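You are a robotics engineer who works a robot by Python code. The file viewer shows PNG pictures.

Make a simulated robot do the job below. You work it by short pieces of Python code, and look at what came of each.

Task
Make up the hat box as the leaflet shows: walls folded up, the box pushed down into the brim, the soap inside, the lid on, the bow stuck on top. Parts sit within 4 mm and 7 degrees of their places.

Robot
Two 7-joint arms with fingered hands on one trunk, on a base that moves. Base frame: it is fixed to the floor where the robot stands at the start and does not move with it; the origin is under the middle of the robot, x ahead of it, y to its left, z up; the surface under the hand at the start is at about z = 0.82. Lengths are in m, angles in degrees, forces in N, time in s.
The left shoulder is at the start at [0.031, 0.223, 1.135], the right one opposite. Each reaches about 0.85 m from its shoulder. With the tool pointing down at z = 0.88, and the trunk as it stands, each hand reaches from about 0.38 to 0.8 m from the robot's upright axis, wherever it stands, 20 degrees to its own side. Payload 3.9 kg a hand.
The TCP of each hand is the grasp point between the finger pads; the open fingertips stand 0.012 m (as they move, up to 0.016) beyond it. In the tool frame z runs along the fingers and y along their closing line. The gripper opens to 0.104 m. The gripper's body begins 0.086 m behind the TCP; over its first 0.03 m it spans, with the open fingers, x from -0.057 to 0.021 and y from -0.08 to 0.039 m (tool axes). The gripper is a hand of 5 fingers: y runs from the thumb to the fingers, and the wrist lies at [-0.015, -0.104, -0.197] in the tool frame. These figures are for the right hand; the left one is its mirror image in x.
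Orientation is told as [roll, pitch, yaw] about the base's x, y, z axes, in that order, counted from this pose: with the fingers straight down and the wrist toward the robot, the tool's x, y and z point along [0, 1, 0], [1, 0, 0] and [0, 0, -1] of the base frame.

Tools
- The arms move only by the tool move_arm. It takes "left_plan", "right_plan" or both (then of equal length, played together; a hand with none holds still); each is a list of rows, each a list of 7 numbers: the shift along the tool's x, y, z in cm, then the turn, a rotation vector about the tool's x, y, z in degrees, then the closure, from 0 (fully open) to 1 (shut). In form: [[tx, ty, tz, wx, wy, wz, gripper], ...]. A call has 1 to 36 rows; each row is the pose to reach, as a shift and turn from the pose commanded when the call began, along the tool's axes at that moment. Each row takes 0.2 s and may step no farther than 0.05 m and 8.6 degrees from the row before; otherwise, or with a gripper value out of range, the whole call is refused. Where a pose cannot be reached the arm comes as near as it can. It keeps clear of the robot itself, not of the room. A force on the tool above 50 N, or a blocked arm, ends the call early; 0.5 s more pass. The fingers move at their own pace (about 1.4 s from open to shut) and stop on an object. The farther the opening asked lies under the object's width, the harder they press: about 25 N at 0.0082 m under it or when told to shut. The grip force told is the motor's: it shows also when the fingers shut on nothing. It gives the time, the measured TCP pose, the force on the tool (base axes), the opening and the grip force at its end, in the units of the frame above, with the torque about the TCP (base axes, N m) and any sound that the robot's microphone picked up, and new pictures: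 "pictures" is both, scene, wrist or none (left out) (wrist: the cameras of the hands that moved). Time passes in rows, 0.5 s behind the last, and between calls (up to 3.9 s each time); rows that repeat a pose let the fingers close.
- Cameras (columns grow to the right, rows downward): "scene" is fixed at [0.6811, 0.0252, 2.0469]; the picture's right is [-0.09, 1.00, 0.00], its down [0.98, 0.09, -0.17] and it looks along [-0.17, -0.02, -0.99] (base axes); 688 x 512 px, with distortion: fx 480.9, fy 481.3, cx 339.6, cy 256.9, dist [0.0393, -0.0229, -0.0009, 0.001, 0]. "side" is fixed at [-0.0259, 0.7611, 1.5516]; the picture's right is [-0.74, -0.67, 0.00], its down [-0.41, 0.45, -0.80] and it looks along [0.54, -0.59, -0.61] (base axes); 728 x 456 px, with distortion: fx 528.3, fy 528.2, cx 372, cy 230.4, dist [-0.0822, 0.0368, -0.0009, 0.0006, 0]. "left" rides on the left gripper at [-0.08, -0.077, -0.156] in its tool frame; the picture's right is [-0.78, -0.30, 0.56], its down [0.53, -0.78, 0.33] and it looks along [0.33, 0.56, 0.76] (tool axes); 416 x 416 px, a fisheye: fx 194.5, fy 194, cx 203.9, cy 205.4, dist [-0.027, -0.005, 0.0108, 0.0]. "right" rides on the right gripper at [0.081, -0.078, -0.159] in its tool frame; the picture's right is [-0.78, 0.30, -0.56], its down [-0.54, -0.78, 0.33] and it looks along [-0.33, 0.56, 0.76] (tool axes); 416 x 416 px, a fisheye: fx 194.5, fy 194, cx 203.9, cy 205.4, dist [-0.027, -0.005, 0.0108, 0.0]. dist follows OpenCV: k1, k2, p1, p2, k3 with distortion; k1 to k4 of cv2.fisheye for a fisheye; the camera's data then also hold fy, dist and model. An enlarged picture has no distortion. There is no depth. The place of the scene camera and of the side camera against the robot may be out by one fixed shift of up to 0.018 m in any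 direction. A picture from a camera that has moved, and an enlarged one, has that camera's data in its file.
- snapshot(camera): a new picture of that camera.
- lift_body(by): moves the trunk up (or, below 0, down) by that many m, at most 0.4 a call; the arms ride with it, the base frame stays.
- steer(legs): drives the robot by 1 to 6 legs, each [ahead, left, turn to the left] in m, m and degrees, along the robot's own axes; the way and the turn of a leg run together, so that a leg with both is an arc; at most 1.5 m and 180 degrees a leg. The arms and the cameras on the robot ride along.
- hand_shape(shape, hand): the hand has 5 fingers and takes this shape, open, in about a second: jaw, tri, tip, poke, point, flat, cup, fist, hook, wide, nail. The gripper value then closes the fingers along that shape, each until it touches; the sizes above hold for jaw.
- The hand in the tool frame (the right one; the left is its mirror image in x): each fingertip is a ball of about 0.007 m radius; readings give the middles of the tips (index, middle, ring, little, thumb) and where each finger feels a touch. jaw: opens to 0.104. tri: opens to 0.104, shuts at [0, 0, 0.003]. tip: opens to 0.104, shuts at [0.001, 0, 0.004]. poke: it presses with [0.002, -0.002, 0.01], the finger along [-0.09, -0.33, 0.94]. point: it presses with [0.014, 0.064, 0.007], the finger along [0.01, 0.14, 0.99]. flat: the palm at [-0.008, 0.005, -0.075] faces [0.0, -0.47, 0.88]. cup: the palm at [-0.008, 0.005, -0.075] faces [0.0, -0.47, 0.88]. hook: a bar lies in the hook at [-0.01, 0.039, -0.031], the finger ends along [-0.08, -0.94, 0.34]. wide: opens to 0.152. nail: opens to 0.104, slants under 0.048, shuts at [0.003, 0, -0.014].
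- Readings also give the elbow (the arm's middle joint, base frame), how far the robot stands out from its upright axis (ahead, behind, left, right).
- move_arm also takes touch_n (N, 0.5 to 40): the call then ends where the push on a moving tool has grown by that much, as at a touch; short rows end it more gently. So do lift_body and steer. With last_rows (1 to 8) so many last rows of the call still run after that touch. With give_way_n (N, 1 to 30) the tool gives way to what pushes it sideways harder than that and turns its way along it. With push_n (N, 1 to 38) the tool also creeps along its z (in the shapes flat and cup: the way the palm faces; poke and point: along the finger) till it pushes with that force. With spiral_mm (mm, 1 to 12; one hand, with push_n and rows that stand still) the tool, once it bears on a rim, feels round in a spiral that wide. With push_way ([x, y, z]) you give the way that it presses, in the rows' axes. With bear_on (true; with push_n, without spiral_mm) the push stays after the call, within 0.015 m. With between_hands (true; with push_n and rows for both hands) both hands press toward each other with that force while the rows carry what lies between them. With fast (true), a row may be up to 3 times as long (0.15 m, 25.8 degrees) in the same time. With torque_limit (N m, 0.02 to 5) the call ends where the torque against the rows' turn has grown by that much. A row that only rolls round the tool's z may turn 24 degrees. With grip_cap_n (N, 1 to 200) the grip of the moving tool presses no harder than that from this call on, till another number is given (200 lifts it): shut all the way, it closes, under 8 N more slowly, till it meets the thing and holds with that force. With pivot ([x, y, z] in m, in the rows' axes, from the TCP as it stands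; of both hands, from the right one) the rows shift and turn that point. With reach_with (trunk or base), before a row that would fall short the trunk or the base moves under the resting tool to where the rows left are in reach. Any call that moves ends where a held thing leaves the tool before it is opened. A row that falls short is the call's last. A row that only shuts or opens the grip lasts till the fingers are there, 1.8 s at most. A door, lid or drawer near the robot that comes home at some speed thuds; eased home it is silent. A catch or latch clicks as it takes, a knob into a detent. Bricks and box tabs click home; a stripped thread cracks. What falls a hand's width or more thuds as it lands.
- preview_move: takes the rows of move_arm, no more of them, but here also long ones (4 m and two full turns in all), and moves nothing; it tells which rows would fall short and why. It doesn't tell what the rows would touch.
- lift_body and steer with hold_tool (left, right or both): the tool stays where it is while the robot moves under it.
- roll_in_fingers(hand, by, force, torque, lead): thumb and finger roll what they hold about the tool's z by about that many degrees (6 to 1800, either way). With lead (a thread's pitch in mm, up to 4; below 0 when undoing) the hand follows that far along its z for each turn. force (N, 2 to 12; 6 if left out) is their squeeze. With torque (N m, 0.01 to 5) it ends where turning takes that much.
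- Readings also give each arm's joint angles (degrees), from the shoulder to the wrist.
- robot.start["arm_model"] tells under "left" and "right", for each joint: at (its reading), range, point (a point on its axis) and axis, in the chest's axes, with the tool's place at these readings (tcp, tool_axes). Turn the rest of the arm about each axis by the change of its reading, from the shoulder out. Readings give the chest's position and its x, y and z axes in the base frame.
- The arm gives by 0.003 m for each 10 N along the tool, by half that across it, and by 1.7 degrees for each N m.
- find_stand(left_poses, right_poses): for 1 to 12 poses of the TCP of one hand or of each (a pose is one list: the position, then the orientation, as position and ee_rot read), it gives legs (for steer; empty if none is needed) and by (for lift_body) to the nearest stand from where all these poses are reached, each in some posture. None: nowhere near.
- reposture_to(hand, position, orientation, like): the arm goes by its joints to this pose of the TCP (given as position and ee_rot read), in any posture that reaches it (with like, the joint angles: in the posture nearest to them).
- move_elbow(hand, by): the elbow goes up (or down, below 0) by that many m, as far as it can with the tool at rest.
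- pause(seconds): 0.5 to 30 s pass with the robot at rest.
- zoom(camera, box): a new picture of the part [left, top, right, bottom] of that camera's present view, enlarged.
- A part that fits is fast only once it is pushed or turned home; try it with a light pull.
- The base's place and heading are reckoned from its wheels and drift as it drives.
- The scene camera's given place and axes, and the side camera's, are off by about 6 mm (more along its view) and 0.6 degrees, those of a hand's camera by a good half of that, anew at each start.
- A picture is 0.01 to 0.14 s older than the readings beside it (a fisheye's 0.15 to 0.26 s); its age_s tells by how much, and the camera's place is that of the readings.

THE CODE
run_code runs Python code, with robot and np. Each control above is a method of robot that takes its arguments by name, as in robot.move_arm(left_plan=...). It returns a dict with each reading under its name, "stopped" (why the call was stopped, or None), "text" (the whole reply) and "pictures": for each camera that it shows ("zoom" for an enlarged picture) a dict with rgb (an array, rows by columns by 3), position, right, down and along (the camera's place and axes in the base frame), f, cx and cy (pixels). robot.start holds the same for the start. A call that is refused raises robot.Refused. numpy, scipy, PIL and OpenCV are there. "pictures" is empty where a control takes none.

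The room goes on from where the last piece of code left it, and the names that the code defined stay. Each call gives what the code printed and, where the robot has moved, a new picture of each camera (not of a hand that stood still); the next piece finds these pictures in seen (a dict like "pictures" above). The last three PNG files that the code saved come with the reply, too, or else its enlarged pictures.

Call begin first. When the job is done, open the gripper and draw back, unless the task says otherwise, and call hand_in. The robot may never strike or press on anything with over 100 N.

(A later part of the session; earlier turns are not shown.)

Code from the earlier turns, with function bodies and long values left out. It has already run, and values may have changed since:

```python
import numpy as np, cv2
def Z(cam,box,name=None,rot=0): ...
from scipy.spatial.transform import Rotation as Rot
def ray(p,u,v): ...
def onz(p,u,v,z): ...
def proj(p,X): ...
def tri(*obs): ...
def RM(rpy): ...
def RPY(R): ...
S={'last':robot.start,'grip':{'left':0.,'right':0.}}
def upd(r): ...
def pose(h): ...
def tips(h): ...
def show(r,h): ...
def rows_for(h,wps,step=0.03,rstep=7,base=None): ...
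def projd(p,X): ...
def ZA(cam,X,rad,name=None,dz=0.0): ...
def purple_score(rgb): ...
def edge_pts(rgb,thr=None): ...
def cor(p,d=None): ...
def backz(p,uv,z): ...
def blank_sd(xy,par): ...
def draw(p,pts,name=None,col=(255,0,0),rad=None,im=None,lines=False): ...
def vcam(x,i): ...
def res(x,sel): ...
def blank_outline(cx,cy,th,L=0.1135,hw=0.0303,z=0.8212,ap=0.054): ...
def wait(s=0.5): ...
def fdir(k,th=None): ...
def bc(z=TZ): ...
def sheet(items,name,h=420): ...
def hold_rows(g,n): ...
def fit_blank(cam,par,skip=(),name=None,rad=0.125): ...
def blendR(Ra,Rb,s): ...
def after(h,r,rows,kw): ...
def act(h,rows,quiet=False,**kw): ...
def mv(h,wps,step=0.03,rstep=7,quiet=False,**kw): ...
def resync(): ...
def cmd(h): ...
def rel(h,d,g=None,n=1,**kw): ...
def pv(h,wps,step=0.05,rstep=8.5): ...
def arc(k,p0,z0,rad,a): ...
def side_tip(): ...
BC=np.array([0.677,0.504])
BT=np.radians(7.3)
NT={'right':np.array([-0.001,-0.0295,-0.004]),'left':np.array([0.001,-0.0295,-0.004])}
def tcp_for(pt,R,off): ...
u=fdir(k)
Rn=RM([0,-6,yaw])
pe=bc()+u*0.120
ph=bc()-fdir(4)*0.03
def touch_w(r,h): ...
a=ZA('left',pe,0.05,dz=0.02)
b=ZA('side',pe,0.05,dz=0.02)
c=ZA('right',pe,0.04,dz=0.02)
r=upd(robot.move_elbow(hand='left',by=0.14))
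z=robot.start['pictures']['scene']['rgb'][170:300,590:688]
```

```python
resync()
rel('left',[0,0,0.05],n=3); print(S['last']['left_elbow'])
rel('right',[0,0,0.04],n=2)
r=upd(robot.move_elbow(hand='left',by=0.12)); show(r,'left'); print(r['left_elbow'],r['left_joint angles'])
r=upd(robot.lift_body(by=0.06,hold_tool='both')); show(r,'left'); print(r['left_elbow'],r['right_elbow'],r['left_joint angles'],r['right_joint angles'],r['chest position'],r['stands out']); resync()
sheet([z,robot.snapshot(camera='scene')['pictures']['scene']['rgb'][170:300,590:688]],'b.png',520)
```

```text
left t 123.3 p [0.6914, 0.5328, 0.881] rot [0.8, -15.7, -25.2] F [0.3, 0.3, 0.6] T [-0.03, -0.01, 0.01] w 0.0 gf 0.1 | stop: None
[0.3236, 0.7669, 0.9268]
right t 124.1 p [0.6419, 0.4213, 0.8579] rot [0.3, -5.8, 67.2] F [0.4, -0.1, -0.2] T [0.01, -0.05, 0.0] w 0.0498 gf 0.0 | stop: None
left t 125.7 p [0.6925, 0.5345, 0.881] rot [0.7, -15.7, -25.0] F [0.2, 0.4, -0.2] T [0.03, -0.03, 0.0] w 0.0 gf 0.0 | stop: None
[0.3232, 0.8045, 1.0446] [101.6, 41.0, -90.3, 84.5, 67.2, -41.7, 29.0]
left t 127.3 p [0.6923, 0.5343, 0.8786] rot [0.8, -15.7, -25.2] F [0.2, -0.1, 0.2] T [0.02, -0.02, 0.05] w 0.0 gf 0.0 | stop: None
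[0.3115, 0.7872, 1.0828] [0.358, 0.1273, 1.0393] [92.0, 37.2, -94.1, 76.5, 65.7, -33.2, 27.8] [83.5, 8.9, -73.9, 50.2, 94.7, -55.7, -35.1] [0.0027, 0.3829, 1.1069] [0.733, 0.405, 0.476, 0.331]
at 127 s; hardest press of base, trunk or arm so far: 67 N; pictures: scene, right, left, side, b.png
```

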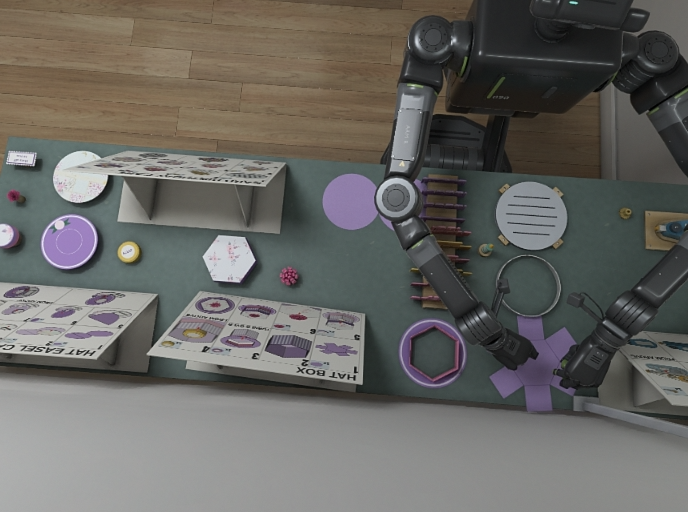

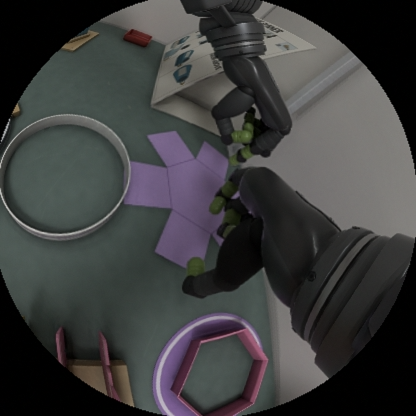

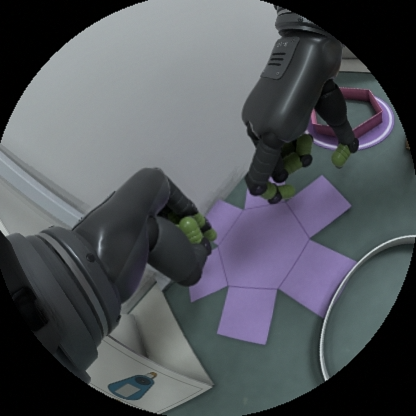

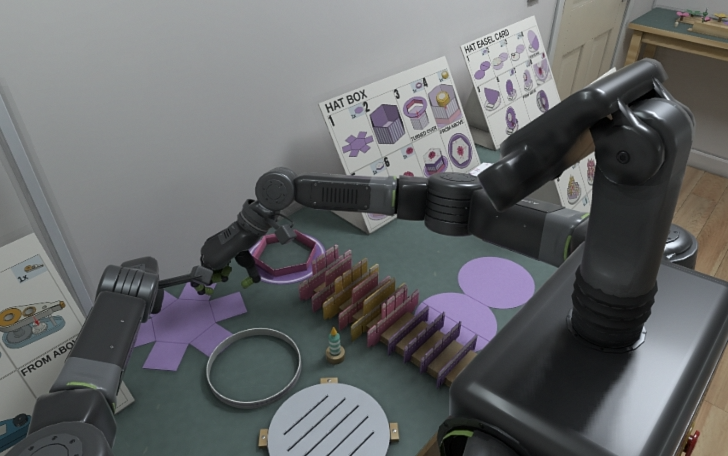

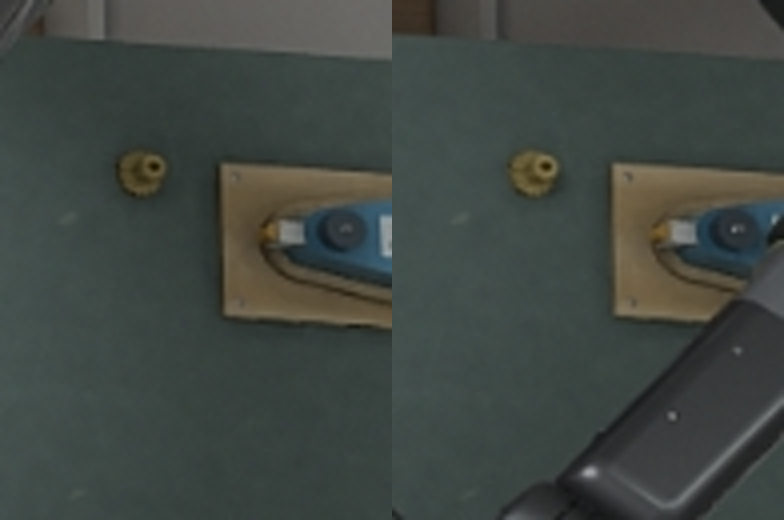

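```python
def show(r,h):
    print(h,'t',r['t'],'p',r[h+'_position'],'rot',r[h+'_ee_rot'],'F',r.get(h+'_mean force',r[h+'_ft_force']),'w',r[h+'_grip_width'],'gf',r[h+'_finger_force'],'el',np.round(r[h+'_elbow'],2),('| STOP: '+r['stopped'][:110]) if r['stopped'] else '')
    if r.get(h+'_touch'): print('    touch',r[h+'_touch'])
    for k in r:
        if 'sound' in k or 'heard' in k or 'mic' in k: print('   ',k,r[k])
class Halt(Exception): pass
def act(h,rows,quiet=False,**kw):
    r=upd(robot.move_arm(**{h+'_plan':rows},**kw))
    if not quiet or (r['stopped'] and 'as was asked' not in r['stopped']): show(r,h)
    after(h,r,rows,kw)
    if r[h+'_elbow'][2]<0.975: raise Halt('elbow low %s'%r[h+'_elbow'])
    if r['stopped'] and ('blocked' in r['stopped'] or 'above' in r['stopped']): raise Halt(r['stopped'])
    return r
r=mv('left',[([*ph[:2],0.845],[0,-15,-25],None)],step=0.015)
r=mv('left',[([*ph[:2],0.82],None,None)],step=0.003,touch_n=2)
r=act('left',hold_rows(0,6),push_n=6,push_way=[0,-0.26,0.966],bear_on=True)
r=mv('right',[(tcp_for(pe+[0,0,0.010],Rn,NT['right']),Rn,None)],step=0.015)
r=mv('right',[(tcp_for(pe-[0,0,0.006],Rn,NT['right']),Rn,None)],step=0.002,touch_n=1.5)
r=rel('right',[0,0,-0.0005],n=3)
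r=rel('right',-u*0.012,n=12,touch_n=2.5)
print(touch_w(r,'right'),r['right_fingertips'][4]); r=wait(); show(r,'right'); show(r,'left')
a=ZA('left',pe,0.05,dz=0.02); b=ZA('side',pe,0.05,dz=0.02); c=ZA('right',pe,0.04,dz=0.02)
sheet([a,c],'a.png',600); sheet([b],'b.png',600)
```

```text
left t 128.3 p [0.6889, 0.5321, 0.8479] rot [-0.2, -15.2, -24.8] F [-0.6, -0.5, 1.9] w 0.0 gf 0.0 el [0.31 0.79 1.06] 
left t 130.4 p [0.69, 0.5323, 0.8305] rot [-0.2, -15.2, -24.8] F [-0.1, 0.3, 0.3] w 0.0 gf 0.1 el [0.31 0.78 1.06] | STOP: stopped in row 8 (left hand): the force on the tool changed by as much as was asked; the commanded pose now li
    touch [[-0.0047, 0.0026, 0.01], None, None, None, None]
left t 131.8 p [0.6894, 0.5326, 0.8298] rot [-0.2, -15.4, -24.8] F [-0.91, 0.57, 4.93] w 0.0 gf 0.0 el [0.31 0.78 1.05] 
    touch [[-0.0049, 0.0016, 0.0101], None, None, None, None]
right t 132.7 p [0.6408, 0.4198, 0.8313] rot [-0.2, -6.1, 67.3] F [0.3, 0.6, 0.0] w 0.0498 gf 0.0 el [0.35 0.13 1.02] 
right t 135.0 p [0.6407, 0.4199, 0.8182] rot [-0.2, -6.0, 67.3] F [0.9, -0.4, 0.3] w 0.0494 gf 0.1 el [0.35 0.13 1.01] | STOP: stopped in row 9 (right hand): the force on the tool changed by as much as was asked; the commanded pose now l
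    touch [None, None, None, None, [-0.0027, -0.0284, -0.0051]]
right t 135.7 p [0.6407, 0.4201, 0.8184] rot [-0.2, -6.0, 67.2] F [-0.5, -1.0, 2.3] w 0.0499 gf 0.0 el [0.35 0.13 1.01] 
    touch [None, None, None, None, [-0.0031, -0.0277, -0.0038]]
right t 138.1 p [0.6414, 0.4276, 0.8187] rot [-0.2, -6.0, 67.3] F [-1.3, -2.0, 2.0] w 0.0496 gf 0.1 el [0.35 0.14 1.02] | STOP: stopped in row 9 (right hand): the force on the tool changed by as much as was asked; the commanded pose now l
    touch [None, None, None, None, [0.0001, -0.0285, -0.0051]]
[None, None, None, None, array([0.6301, 0.401 , 0.8208])] [0.0011, -0.0332, -0.0133]
right t 138.6 p [0.6413, 0.4274, 0.8187] rot [-0.2, -6.0, 67.3] F [-0.99, -2.57, 2.09] w 0.0497 gf 0.1 el [0.35 0.14 1.02] 
    touch [None, None, None, None, [0.0003, -0.0287, -0.0048]]
left t 138.6 p [0.6902, 0.5319, 0.8312] rot [-0.1, -15.5, -24.9] F [1.93, -0.47, 5.15] w 0.0 gf 0.2 el [0.31 0.78 1.06] 
    touch [[-0.0053, 0.0025, 0.0105], None, None, None, None]
at 139 s; hardest press of base, trunk or arm so far: 67 N; pictures: scene, right, left, side, a.png, b.png
```

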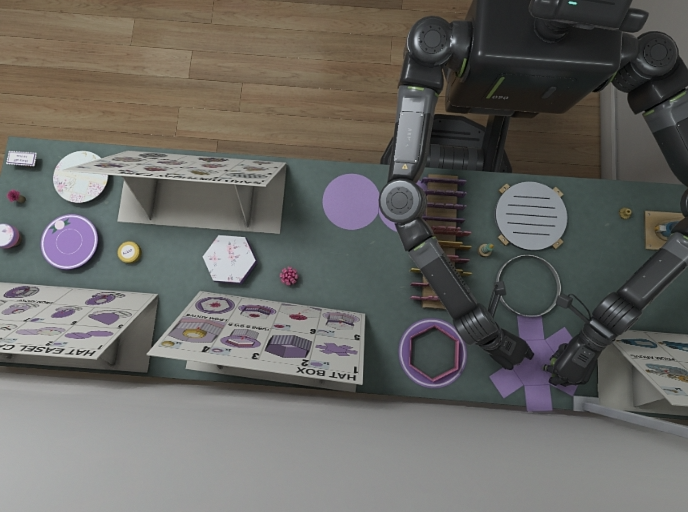

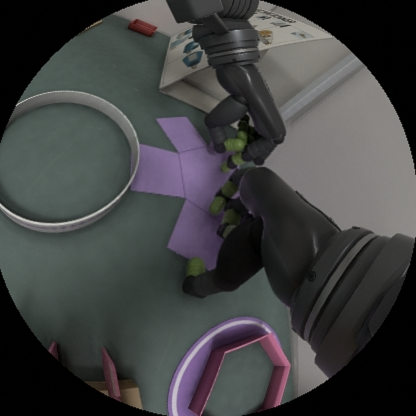

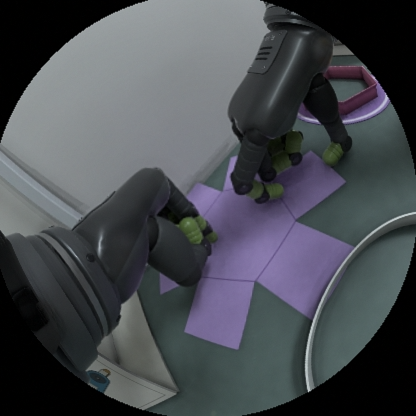

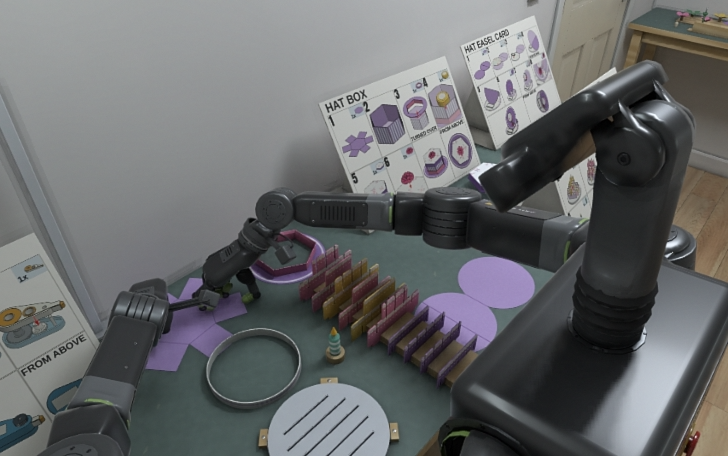

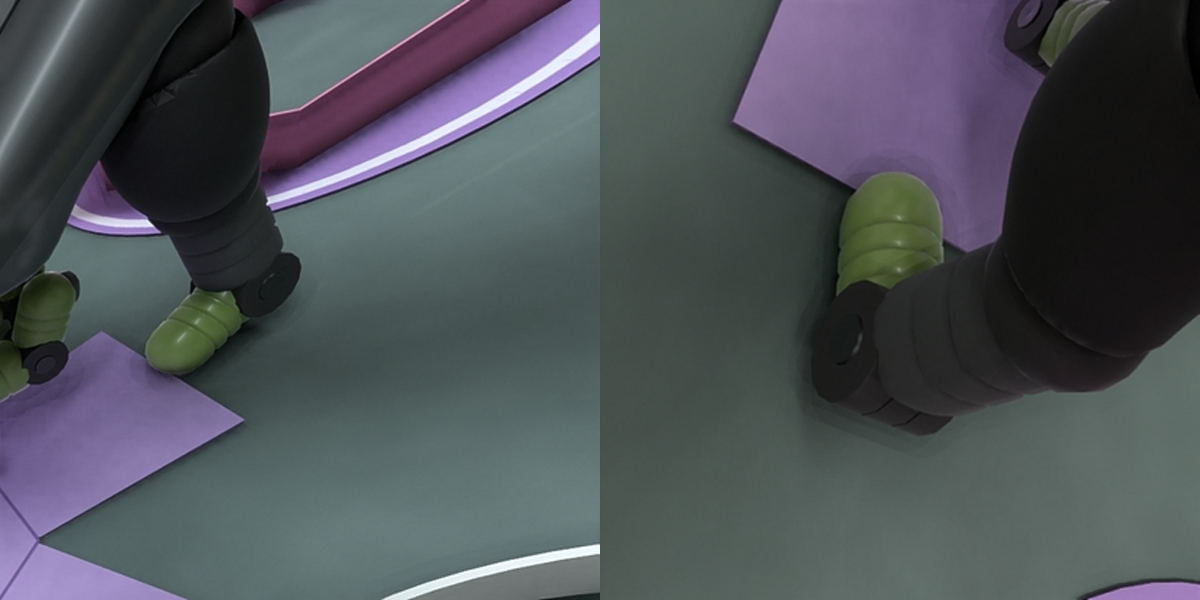

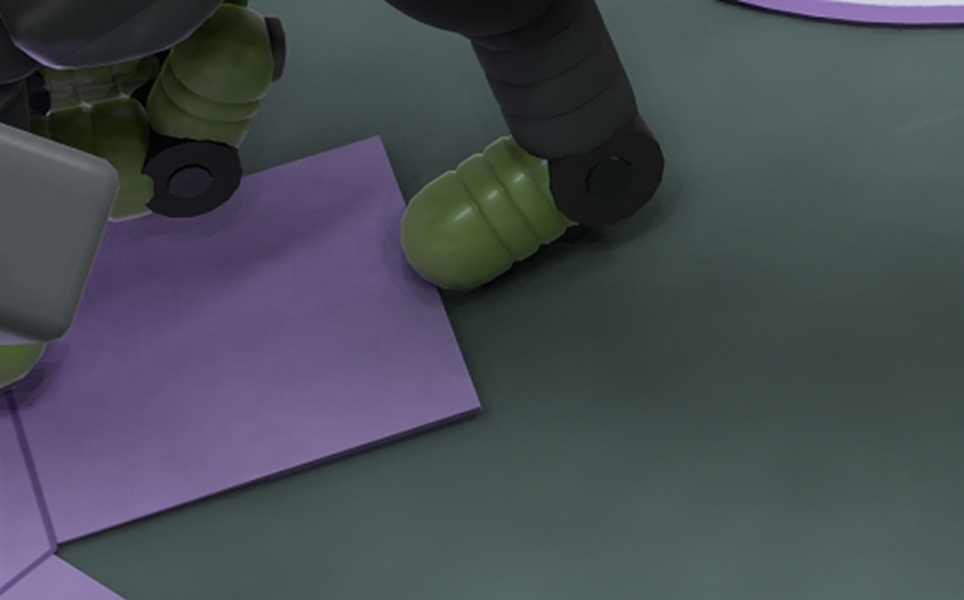

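```python
p0=cmd('right'); LF=0.0595
def arcw(p0,u,hs,extra):
    return [(p0+[0,0,h]-u*((LF-np.sqrt(LF**2-min(h,LF*0.999)**2))+e),None,None) for h,e in zip(hs,extra)]
hs=np.arange(1,11)*0.001
r=mv('right',arcw(p0,u,hs,np.linspace(0.0003,0.001,10)))
r=wait(); show(r,'right'); show(r,'left')
a=ZA('left',pe,0.05,dz=0.02); b=ZA('side',pe-u*0.02,0.06,dz=0.02); c=ZA('right',pe,0.04,dz=0.02)
sheet([a,c],'a.png',600); sheet([b],'b.png',600)
```

```text
right t 141.0 p [0.6453, 0.4283, 0.8284] rot [-0.2, -6.0, 67.3] F [-2.0, -3.1, 0.5] w 0.0495 gf 0.0 el [0.36 0.14 1.02] 
    touch [None, None, None, None, [0.0025, -0.028, -0.0078]]
right t 141.6 p [0.6455, 0.4284, 0.8284] rot [-0.2, -6.0, 67.3] F [-0.48, -3.05, 0.0] w 0.0498 gf 0.0 el [0.36 0.14 1.02] 
    touch [None, None, None, None, [0.0034, -0.0289, -0.0061]]
left t 141.6 p [0.6892, 0.5315, 0.8299] rot [-0.2, -15.4, -24.9] F [-2.92, 1.02, 6.64] w 0.0 gf 0.1 el [0.31 0.78 1.05] 
    touch [[-0.004, 0.0073, 0.0114], None, None, None, None]
at 142 s; hardest press of base, trunk or arm so far: 67 N; pictures: scene, right, side, a.png, b.png
```

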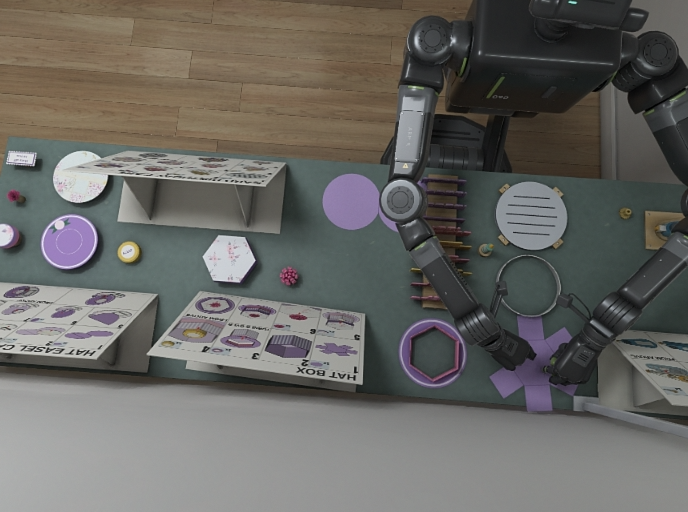

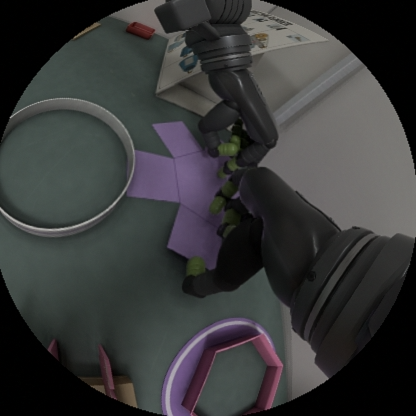

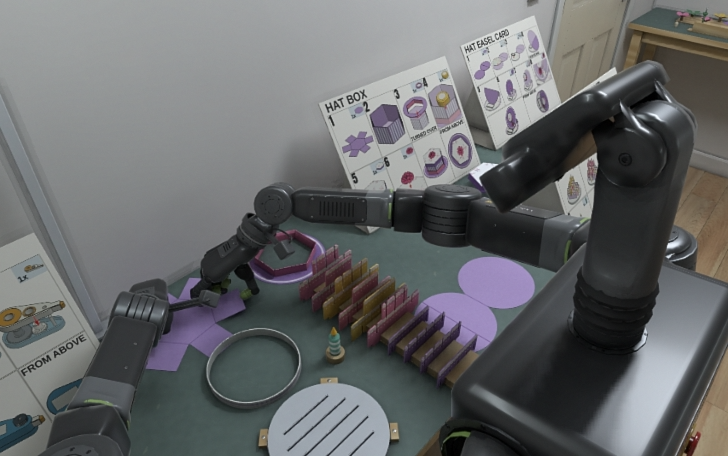

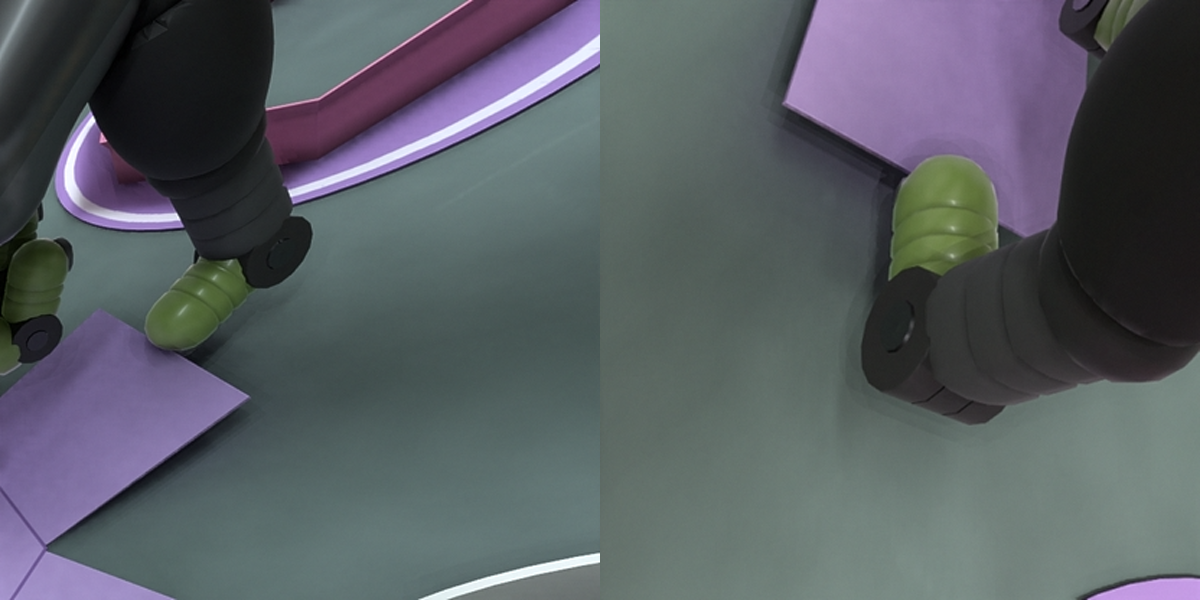

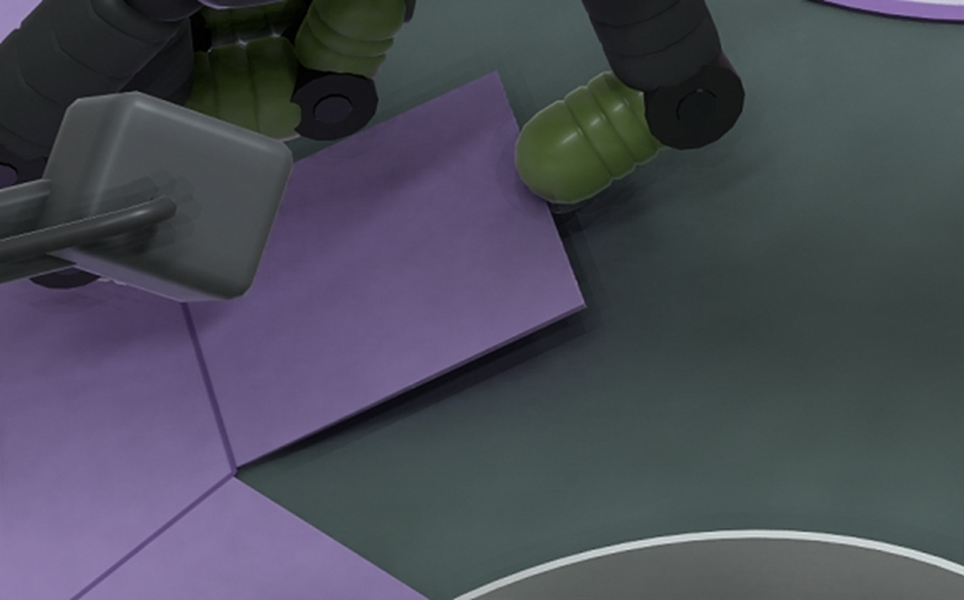

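```python
ang=np.radians(np.arange(12,49,2.5)); hs=LF*np.sin(ang)
r=mv('right',arcw(p0,u,hs,np.full(len(hs),0.001)))
r=wait(); show(r,'right'); show(r,'left')
b=ZA('side',pe-u*0.05,0.08,dz=0.05); a=ZA('left',pe-u*0.04,0.06,dz=0.05)
r=rel('right',u*0.012+[0,0,0.012],n=4); r=rel('right',u*0.01+[0,0,0.02],n=2); wait(1)
b2=ZA('side',pe-u*0.05,0.08,dz=0.05); a2=ZA('left',pe-u*0.04,0.06,dz=0.05)
sheet([a,a2],'a.png',600); sheet([b,b2],'b.png',450)
```

```text
right t 145.1 p [0.6499, 0.4469, 0.8626] rot [-0.2, -6.1, 67.3] F [0.1, -0.7, 0.2] w 0.0497 gf 0.1 el [0.36 0.16 1.04] 
right t 145.6 p [0.65, 0.4469, 0.8628] rot [-0.2, -6.1, 67.3] F [-0.09, -0.17, -0.06] w 0.0497 gf 0.0 el [0.36 0.16 1.04] 
left t 145.6 p [0.6887, 0.532, 0.8294] rot [-0.2, -15.5, -24.9] F [-0.67, -0.24, 6.26] w 0.0 gf 0.0 el [0.31 0.78 1.05] 
    touch [[-0.0042, 0.0065, 0.011], None, None, None, None]
right t 146.8 p [0.645, 0.4342, 0.8733] rot [-0.2, -6.1, 67.3] F [-1.1, -0.2, -1.1] w 0.0497 gf 0.0 el [0.36 0.14 1.04] 
right t 147.6 p [0.6413, 0.4239, 0.8941] rot [-0.2, -6.1, 67.2] F [-0.7, -0.2, -0.4] w 0.0497 gf 0.1 el [0.36 0.13 1.05]
at 149 s; hardest press of base, trunk or arm so far: 67 N; pictures: scene, right, side, a.png, b.png
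```

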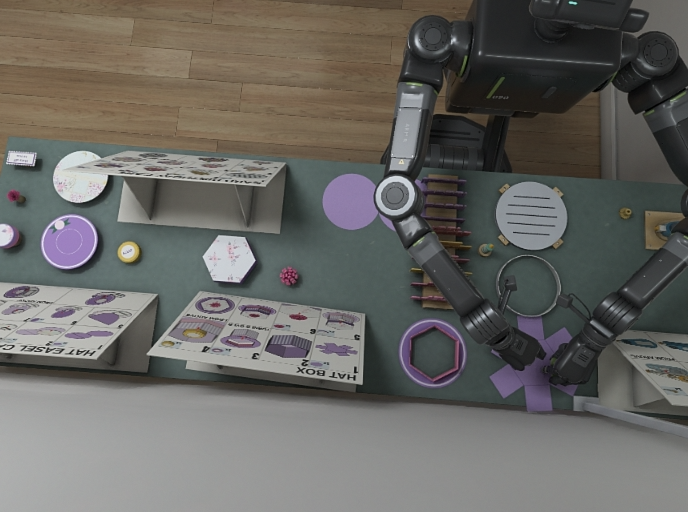

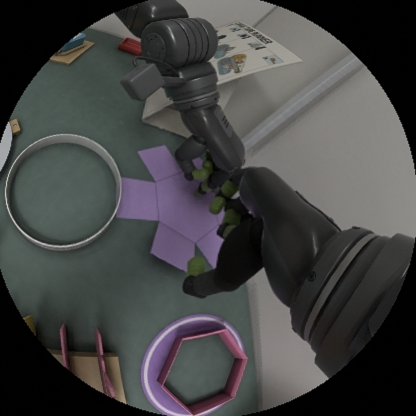

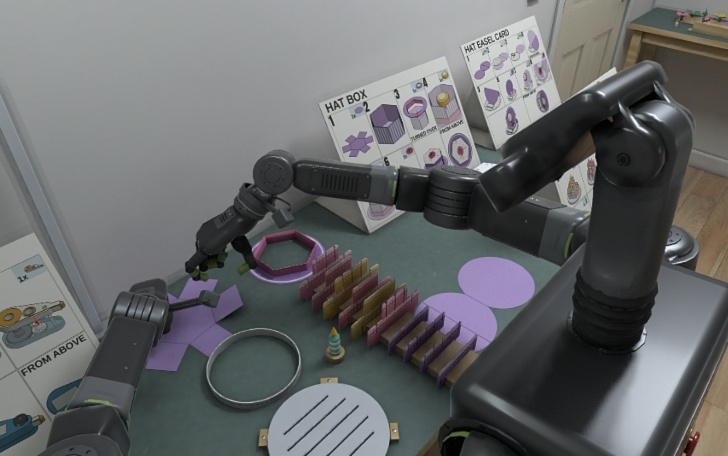

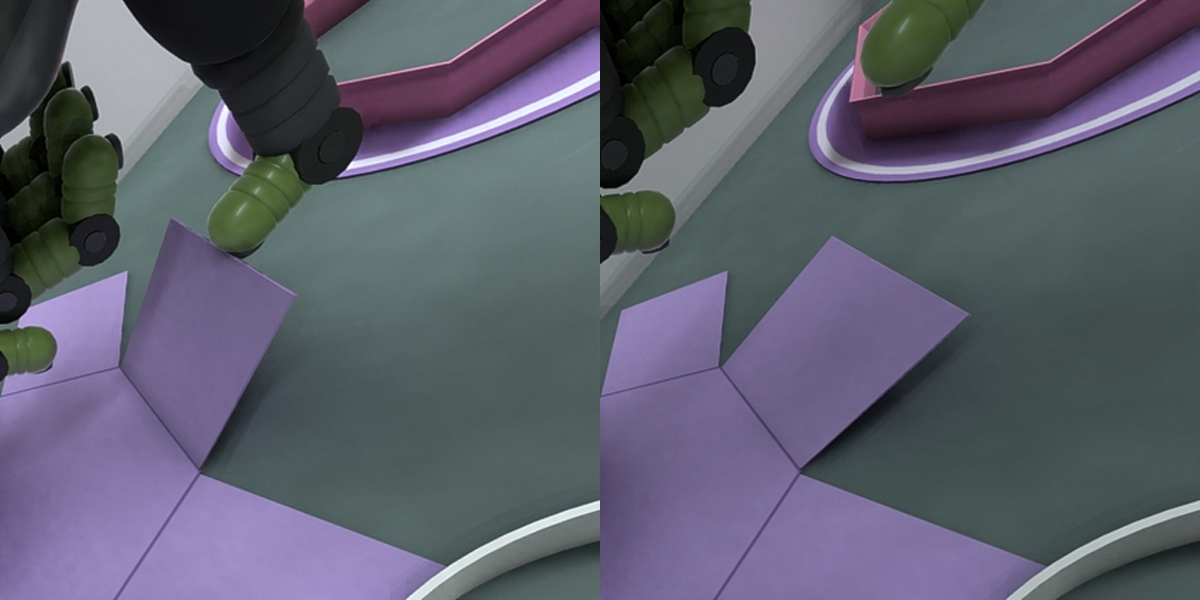

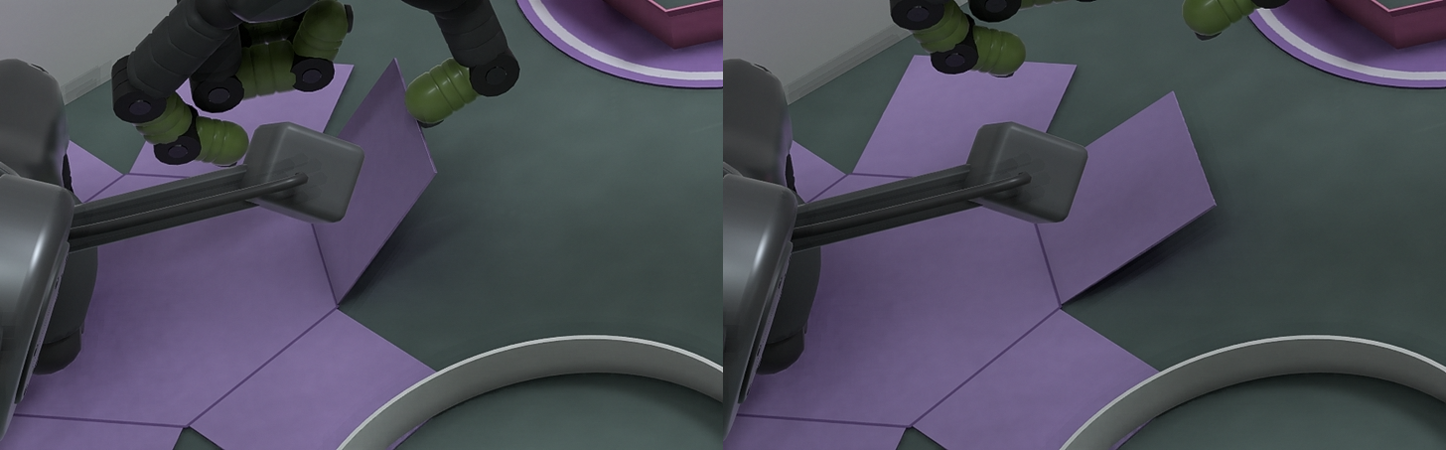

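```python
mv('right',[(cmd('right')+[0,0,0.03],None,None),([0.60,0.33,0.98],[0,-6,60],None)])
resync()
mv('left',[(cmd('left')+[0,0,0.05],None,None,2),([0.56,0.55,0.99],[0,10,0],None)])
r=upd(robot.hand_shape(shape='flat',hand='left')); S['grip']['left']=0; print(r['left_fingertips']); wait()
print(tips('left'))
a=ZA('side',pose('left')[0]+[0.03,0,0],0.12,dz=0.1); b=ZA('right',pose('left')[0]+[0.03,0,0],0.1,dz=0.1); c=ZA('scene',bc(),0.14)
sheet([a,b],'a.png',500); sheet([c],'b.png',600)
```

```text
right t 150.2 p [0.6001, 0.3283, 0.9798] rot [0.1, -5.9, 60.0] F [-0.4, 0.7, 0.1] w 0.0497 gf 0.1 el [0.34 0.02 1.08] 
left t 152.4 p [0.5623, 0.5476, 0.9853] rot [0.2, 10.0, 0.3] F [-0.7, 0.4, 0.0] w 0.0 gf 0.0 el [0.3  0.79 1.17] 
[[-0.0113, 0.0956, -0.0222], [0.0116, 0.1047, -0.0168], [0.0331, 0.0928, -0.0185], [0.0568, 0.0665, -0.0278], [-0.0448, 0.0548, -0.0467]]
[[0.6628 0.5349 0.9933]
 [0.6701 0.559  0.9862]
 [0.6621 0.5803 0.9912]
 [0.643  0.6021 1.0083]
 [0.6258 0.5073 1.0201]]
at 154 s; hardest press of base, trunk or arm so far: 67 N; pictures: scene, right, left, side, a.png, b.png
```

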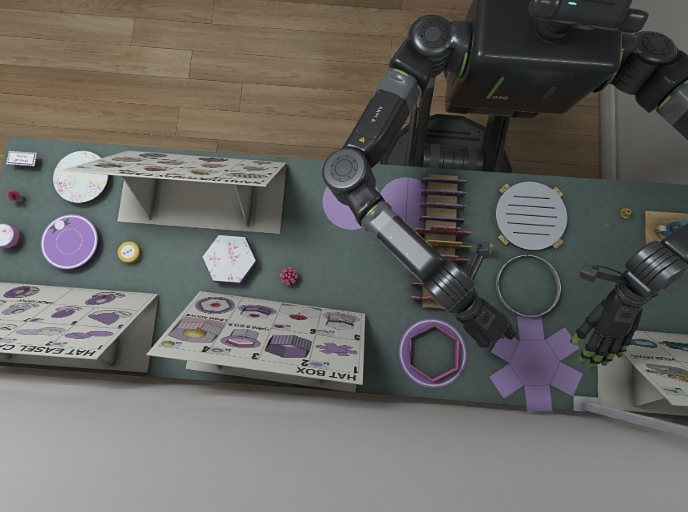

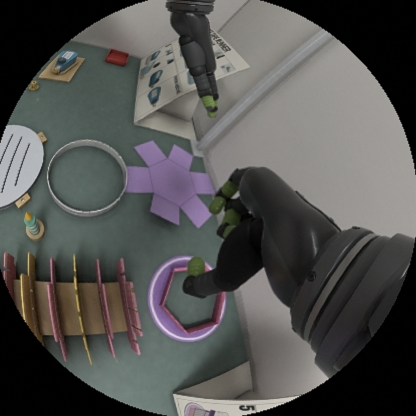

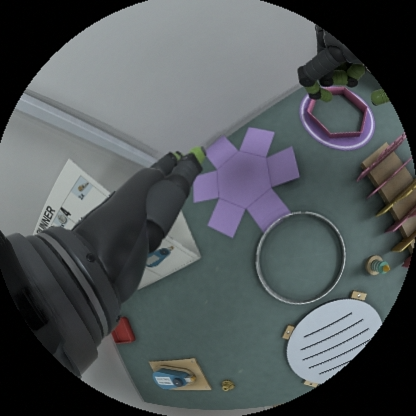

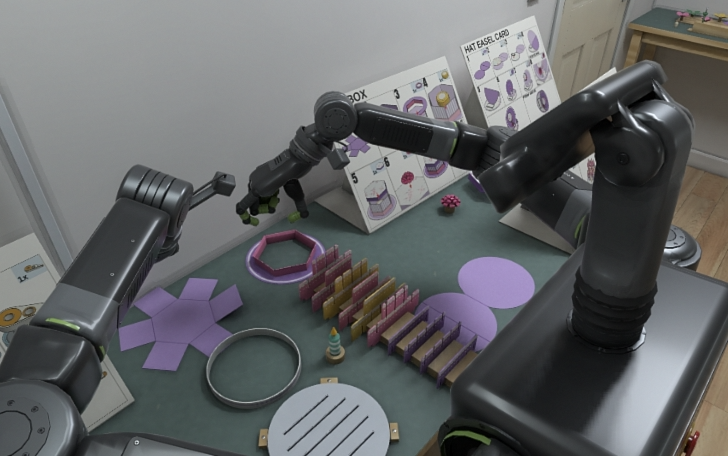

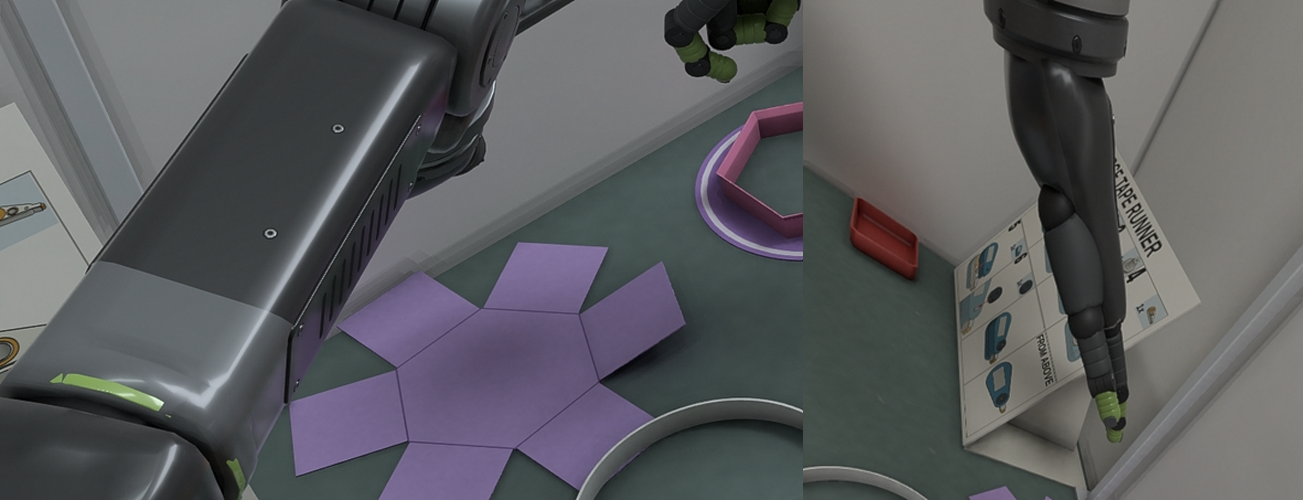

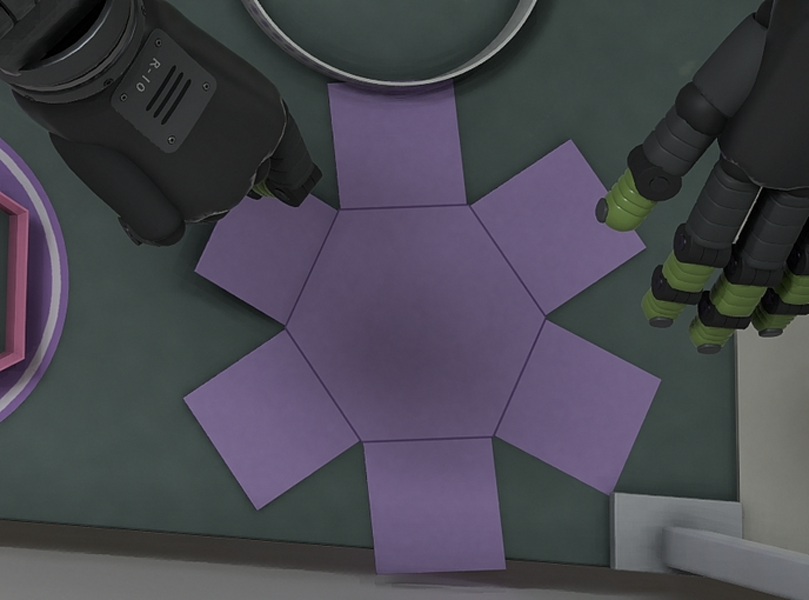

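```python
PADM=np.array([0.0116,0.100,-0.0185])   # between the three pads' centres (left, flat)
def Rz(a): return Rot.from_euler('z',a,degrees=True).as_matrix()
def down_way(R): return [float(v) for v in R.T@np.array([0,0,-1.])]
STA=-105.; CT=np.array([0.674,0.495])
def flat_on(pt,yaw,zs=0.87,F=4):
    R=RM([-4.5,0,yaw]); pt=np.array([pt[0],pt[1],0.])
    mv('left',[(tcp_for(pt+[0,0,max(zs,0.87)],R,PADM),R,None),(tcp_for(pt+[0,0,0.838],R,PADM),R,None,3)],quiet=True)
    r=mv('left',[(tcp_for(pt+[0,0,0.818],R,PADM),R,None)],step=0.002,touch_n=1.5,quiet=True)
    r=act('left',hold_rows(0,6),push_n=F,push_way=down_way(R))
    return r
def flat_turn(c0,c1,ang,F=4,n=None):
    p0,R0_=S['cmd']['left']; n=n or int(max(4,np.ceil(abs(ang)/2.5))); W=[]
    c0=np.array([*c0,0.]); c1=np.array([*c1,0.])
    for i in range(1,n+1):
        s=i/n; st=min(1,2.5*s); Q=Rz(ang*s)
        W.append((c0+(c1-c0)*st+Q@(p0-c0),Q@R0_,None))
    return mv('left',W,push_n=F,push_way=down_way(R0_))
ang=STA-(np.degrees(BT)+300-360); print(ang)
def pad_start(c0,ang,off=0.022):
    uu=np.array([np.cos(np.radians(STA)),np.sin(np.radians(STA)),0]); return np.array([*c0,0])+Rz(-ang)@(-uu*off)
pv('left',[(tcp_for(pad_start(BC,ang)+[0,0,0.83],RM([-4.5,0,-48-ang]),PADM),RM([-4.5,0,-48-ang]),None),(tcp_for(pad_start(CT,0)+[0,0,0.83],RM([-4.5,0,-48]),PADM),RM([-4.5,0,-48]),None)])
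r=flat_on(pad_start(BC,ang),-48-ang,zs=0.93); print(tips('left'))
```

```text
-52.30000000000001
every row is in reach
left fingertips at the last pose, as now bent (base frame): [[0.661, 0.503, 0.835], [0.683, 0.512, 0.828], [0.693, 0.533, 0.831], [0.697, 0.564, 0.841], [0.614, 0.516, 0.859]]
left t 160.2 p [0.5669, 0.5009, 0.806] rot [-4.2, -0.4, 4.5] F [0.17, -0.12, 2.79] w 0.0001 gf 0.0 el [0.31 0.78 1.07] 
    touch [None, [0.0116, 0.1057, -0.0154], None, None, None]
[[0.6631 0.4981 0.8324]
 [0.6718 0.5213 0.826 ]
 [0.6611 0.5426 0.8276]
 [0.6384 0.5649 0.8385]
 [0.6253 0.4691 0.8561]]
at 160 s; hardest press of base, trunk or arm so far: 67 N; pictures: scene, left, side
```

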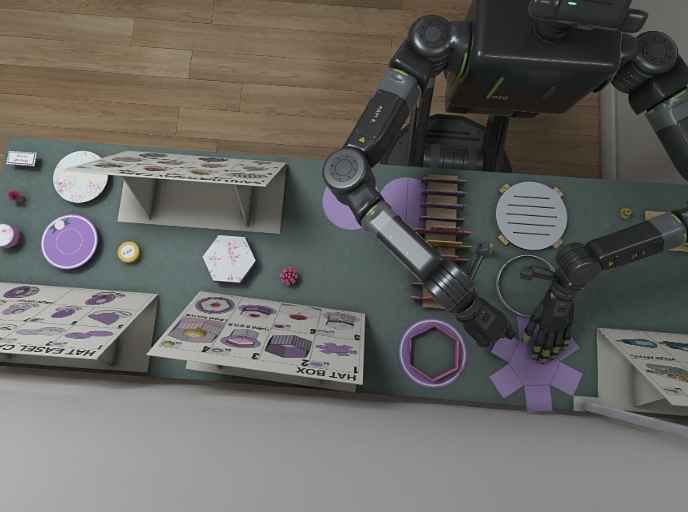

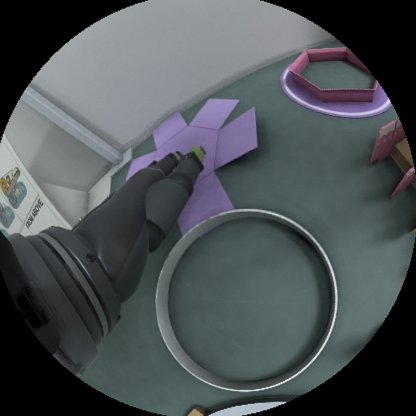

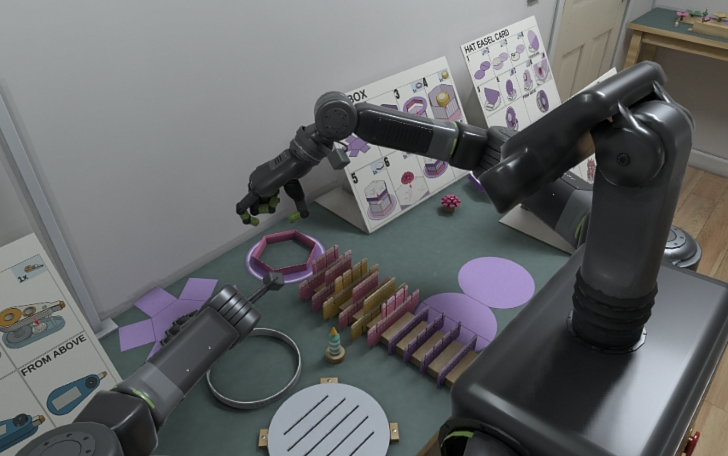

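```python
p,R=S['cmd']['left']; pm=p+R@np.array([0.0116,0.1047,-0.0168]); R2=RM([-9.5,0,4.5])
r=mv('left',[(tcp_for(pm,R2,[0.0116,0.1047,-0.0168]),R2,None,6)],push_n=3,push_way=down_way(R))
r=flat_turn(BC,CT,-12,F=3,n=10); wait()
x=fit_blank('scene',[*CT,BT-0.1],skip=(2,3,4),name='a.png')
```

```text
left t 161.6 p [0.5675, 0.5002, 0.8082] rot [-9.1, -0.1, 4.4] F [0.7, 1.0, 3.5] w 0.0001 gf 0.1 el [0.3  0.79 1.07] 
    touch [None, [0.0108, 0.1066, -0.0136], None, None, None]
left t 164.1 p [0.564, 0.5152, 0.8083] rot [-9.4, 0.3, -7.8] F [0.1, -0.5, 1.6] w 0.0001 gf 0.1 el [0.29 0.81 1.07] 
    touch [None, [0.0101, 0.1055, -0.0153], [0.0327, 0.0975, -0.0179], None, None]
blank scene [0.6783 0.5046] 7.320825078979442 265 772
at 165 s; hardest press of base, trunk or arm so far: 67 N; pictures: scene, left, side, a.png
```

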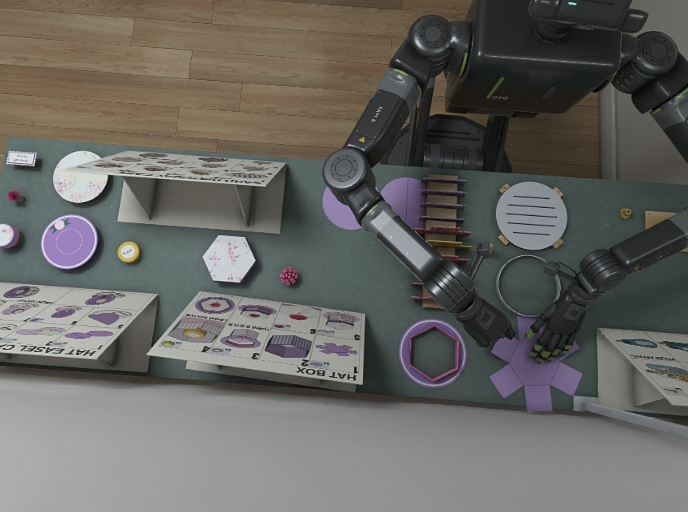

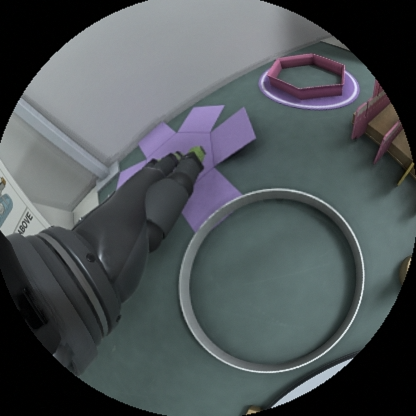

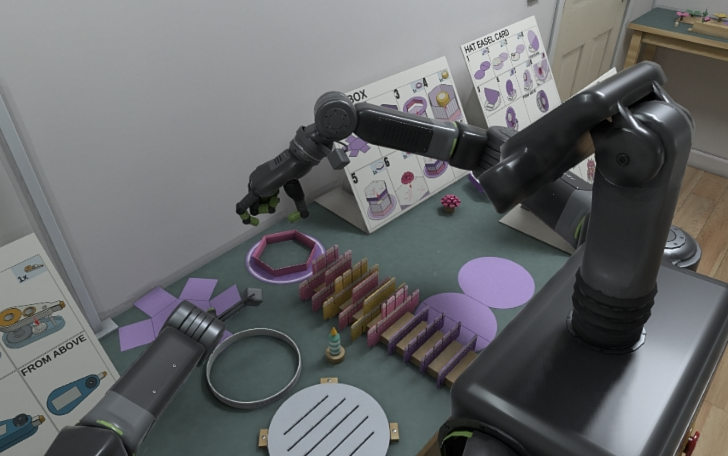

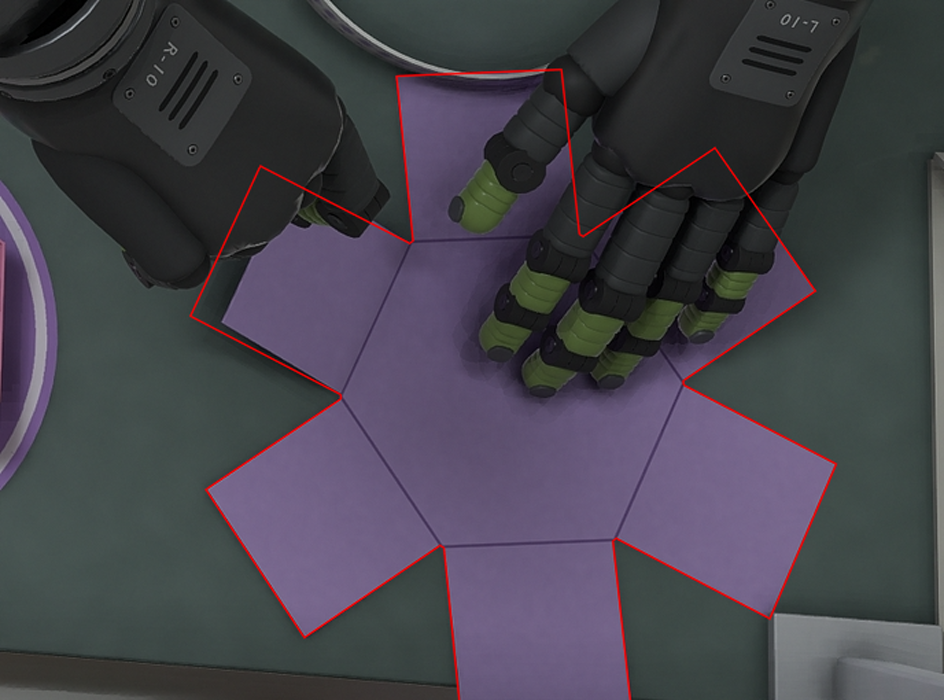

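```python
rel('left',[0,0,0.05],n=3,quiet=True)
mv('right',[([0.60,0.25,1.0],[0,-6,60],None)])
mv('left',[([0.60,0.48,0.95],[0,0,-15],None)])
r=upd(robot.hand_shape(shape='tri',hand='left')); S['grip']['left']=0; print(r['left_fingertips'])
BC=np.array([0.6775,0.5042]); BT=np.radians(7.3)
u=fdir(4); yw=np.degrees(np.arctan2(u[1],u[0]))+90; pg=bc()+u*0.095
r=mv('left',[([*pg[:2],0.93],[0,0,yw],0.25),([*pg[:2],0.865],None,None)]); wait(); print(r['left_fingertips'])
a=ZA('left',pg,0.07,dz=0.04); q=cor(a); im=draw(q,blank_outline(*BC,BT),lines=True); im=draw(q,tips('left'),rad=0.007,im=im,col=(255,255,0))
b=ZA('right',pg,0.07,dz=0.08)
sheet([im,b],'a.png',600)
```

```text
right t 166.9 p [0.6007, 0.2501, 1.0017] rot [0.2, -5.9, 60.1] F [0.3, -0.4, 1.0] w 0.0497 gf 0.1 el [ 0.31 -0.02  1.08] 
left t 168.6 p [0.6004, 0.4805, 0.9484] rot [-0.2, 0.3, -15.1] F [0.8, 0.7, -0.1] w 0.0001 gf 0.0 el [0.32 0.77 1.14] 
[[-0.0081, 0.0566, 0.0033], [0.0088, 0.0604, 0.0047], [0.0247, -0.008, -0.0498], [0.0371, -0.0085, -0.0559], [-0.0105, -0.0523, 0.0047]]
left t 171.2 p [0.6414, 0.4175, 0.866] rot [-0.2, 0.2, -22.5] F [-0.1, 0.1, -0.5] w 0.076 gf 0.0 el [0.35 0.7  1.1 ] 
[[-0.0089, 0.0457, 0.0037], [0.008, 0.0459, 0.0047], [0.0242, -0.0072, -0.0556], [0.037, -0.0081, -0.0618], [0.0002, -0.047, 0.0023]]
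at 172 s; hardest press of base, trunk or arm so far: 67 N; pictures: scene, right, left, side, a.png
```

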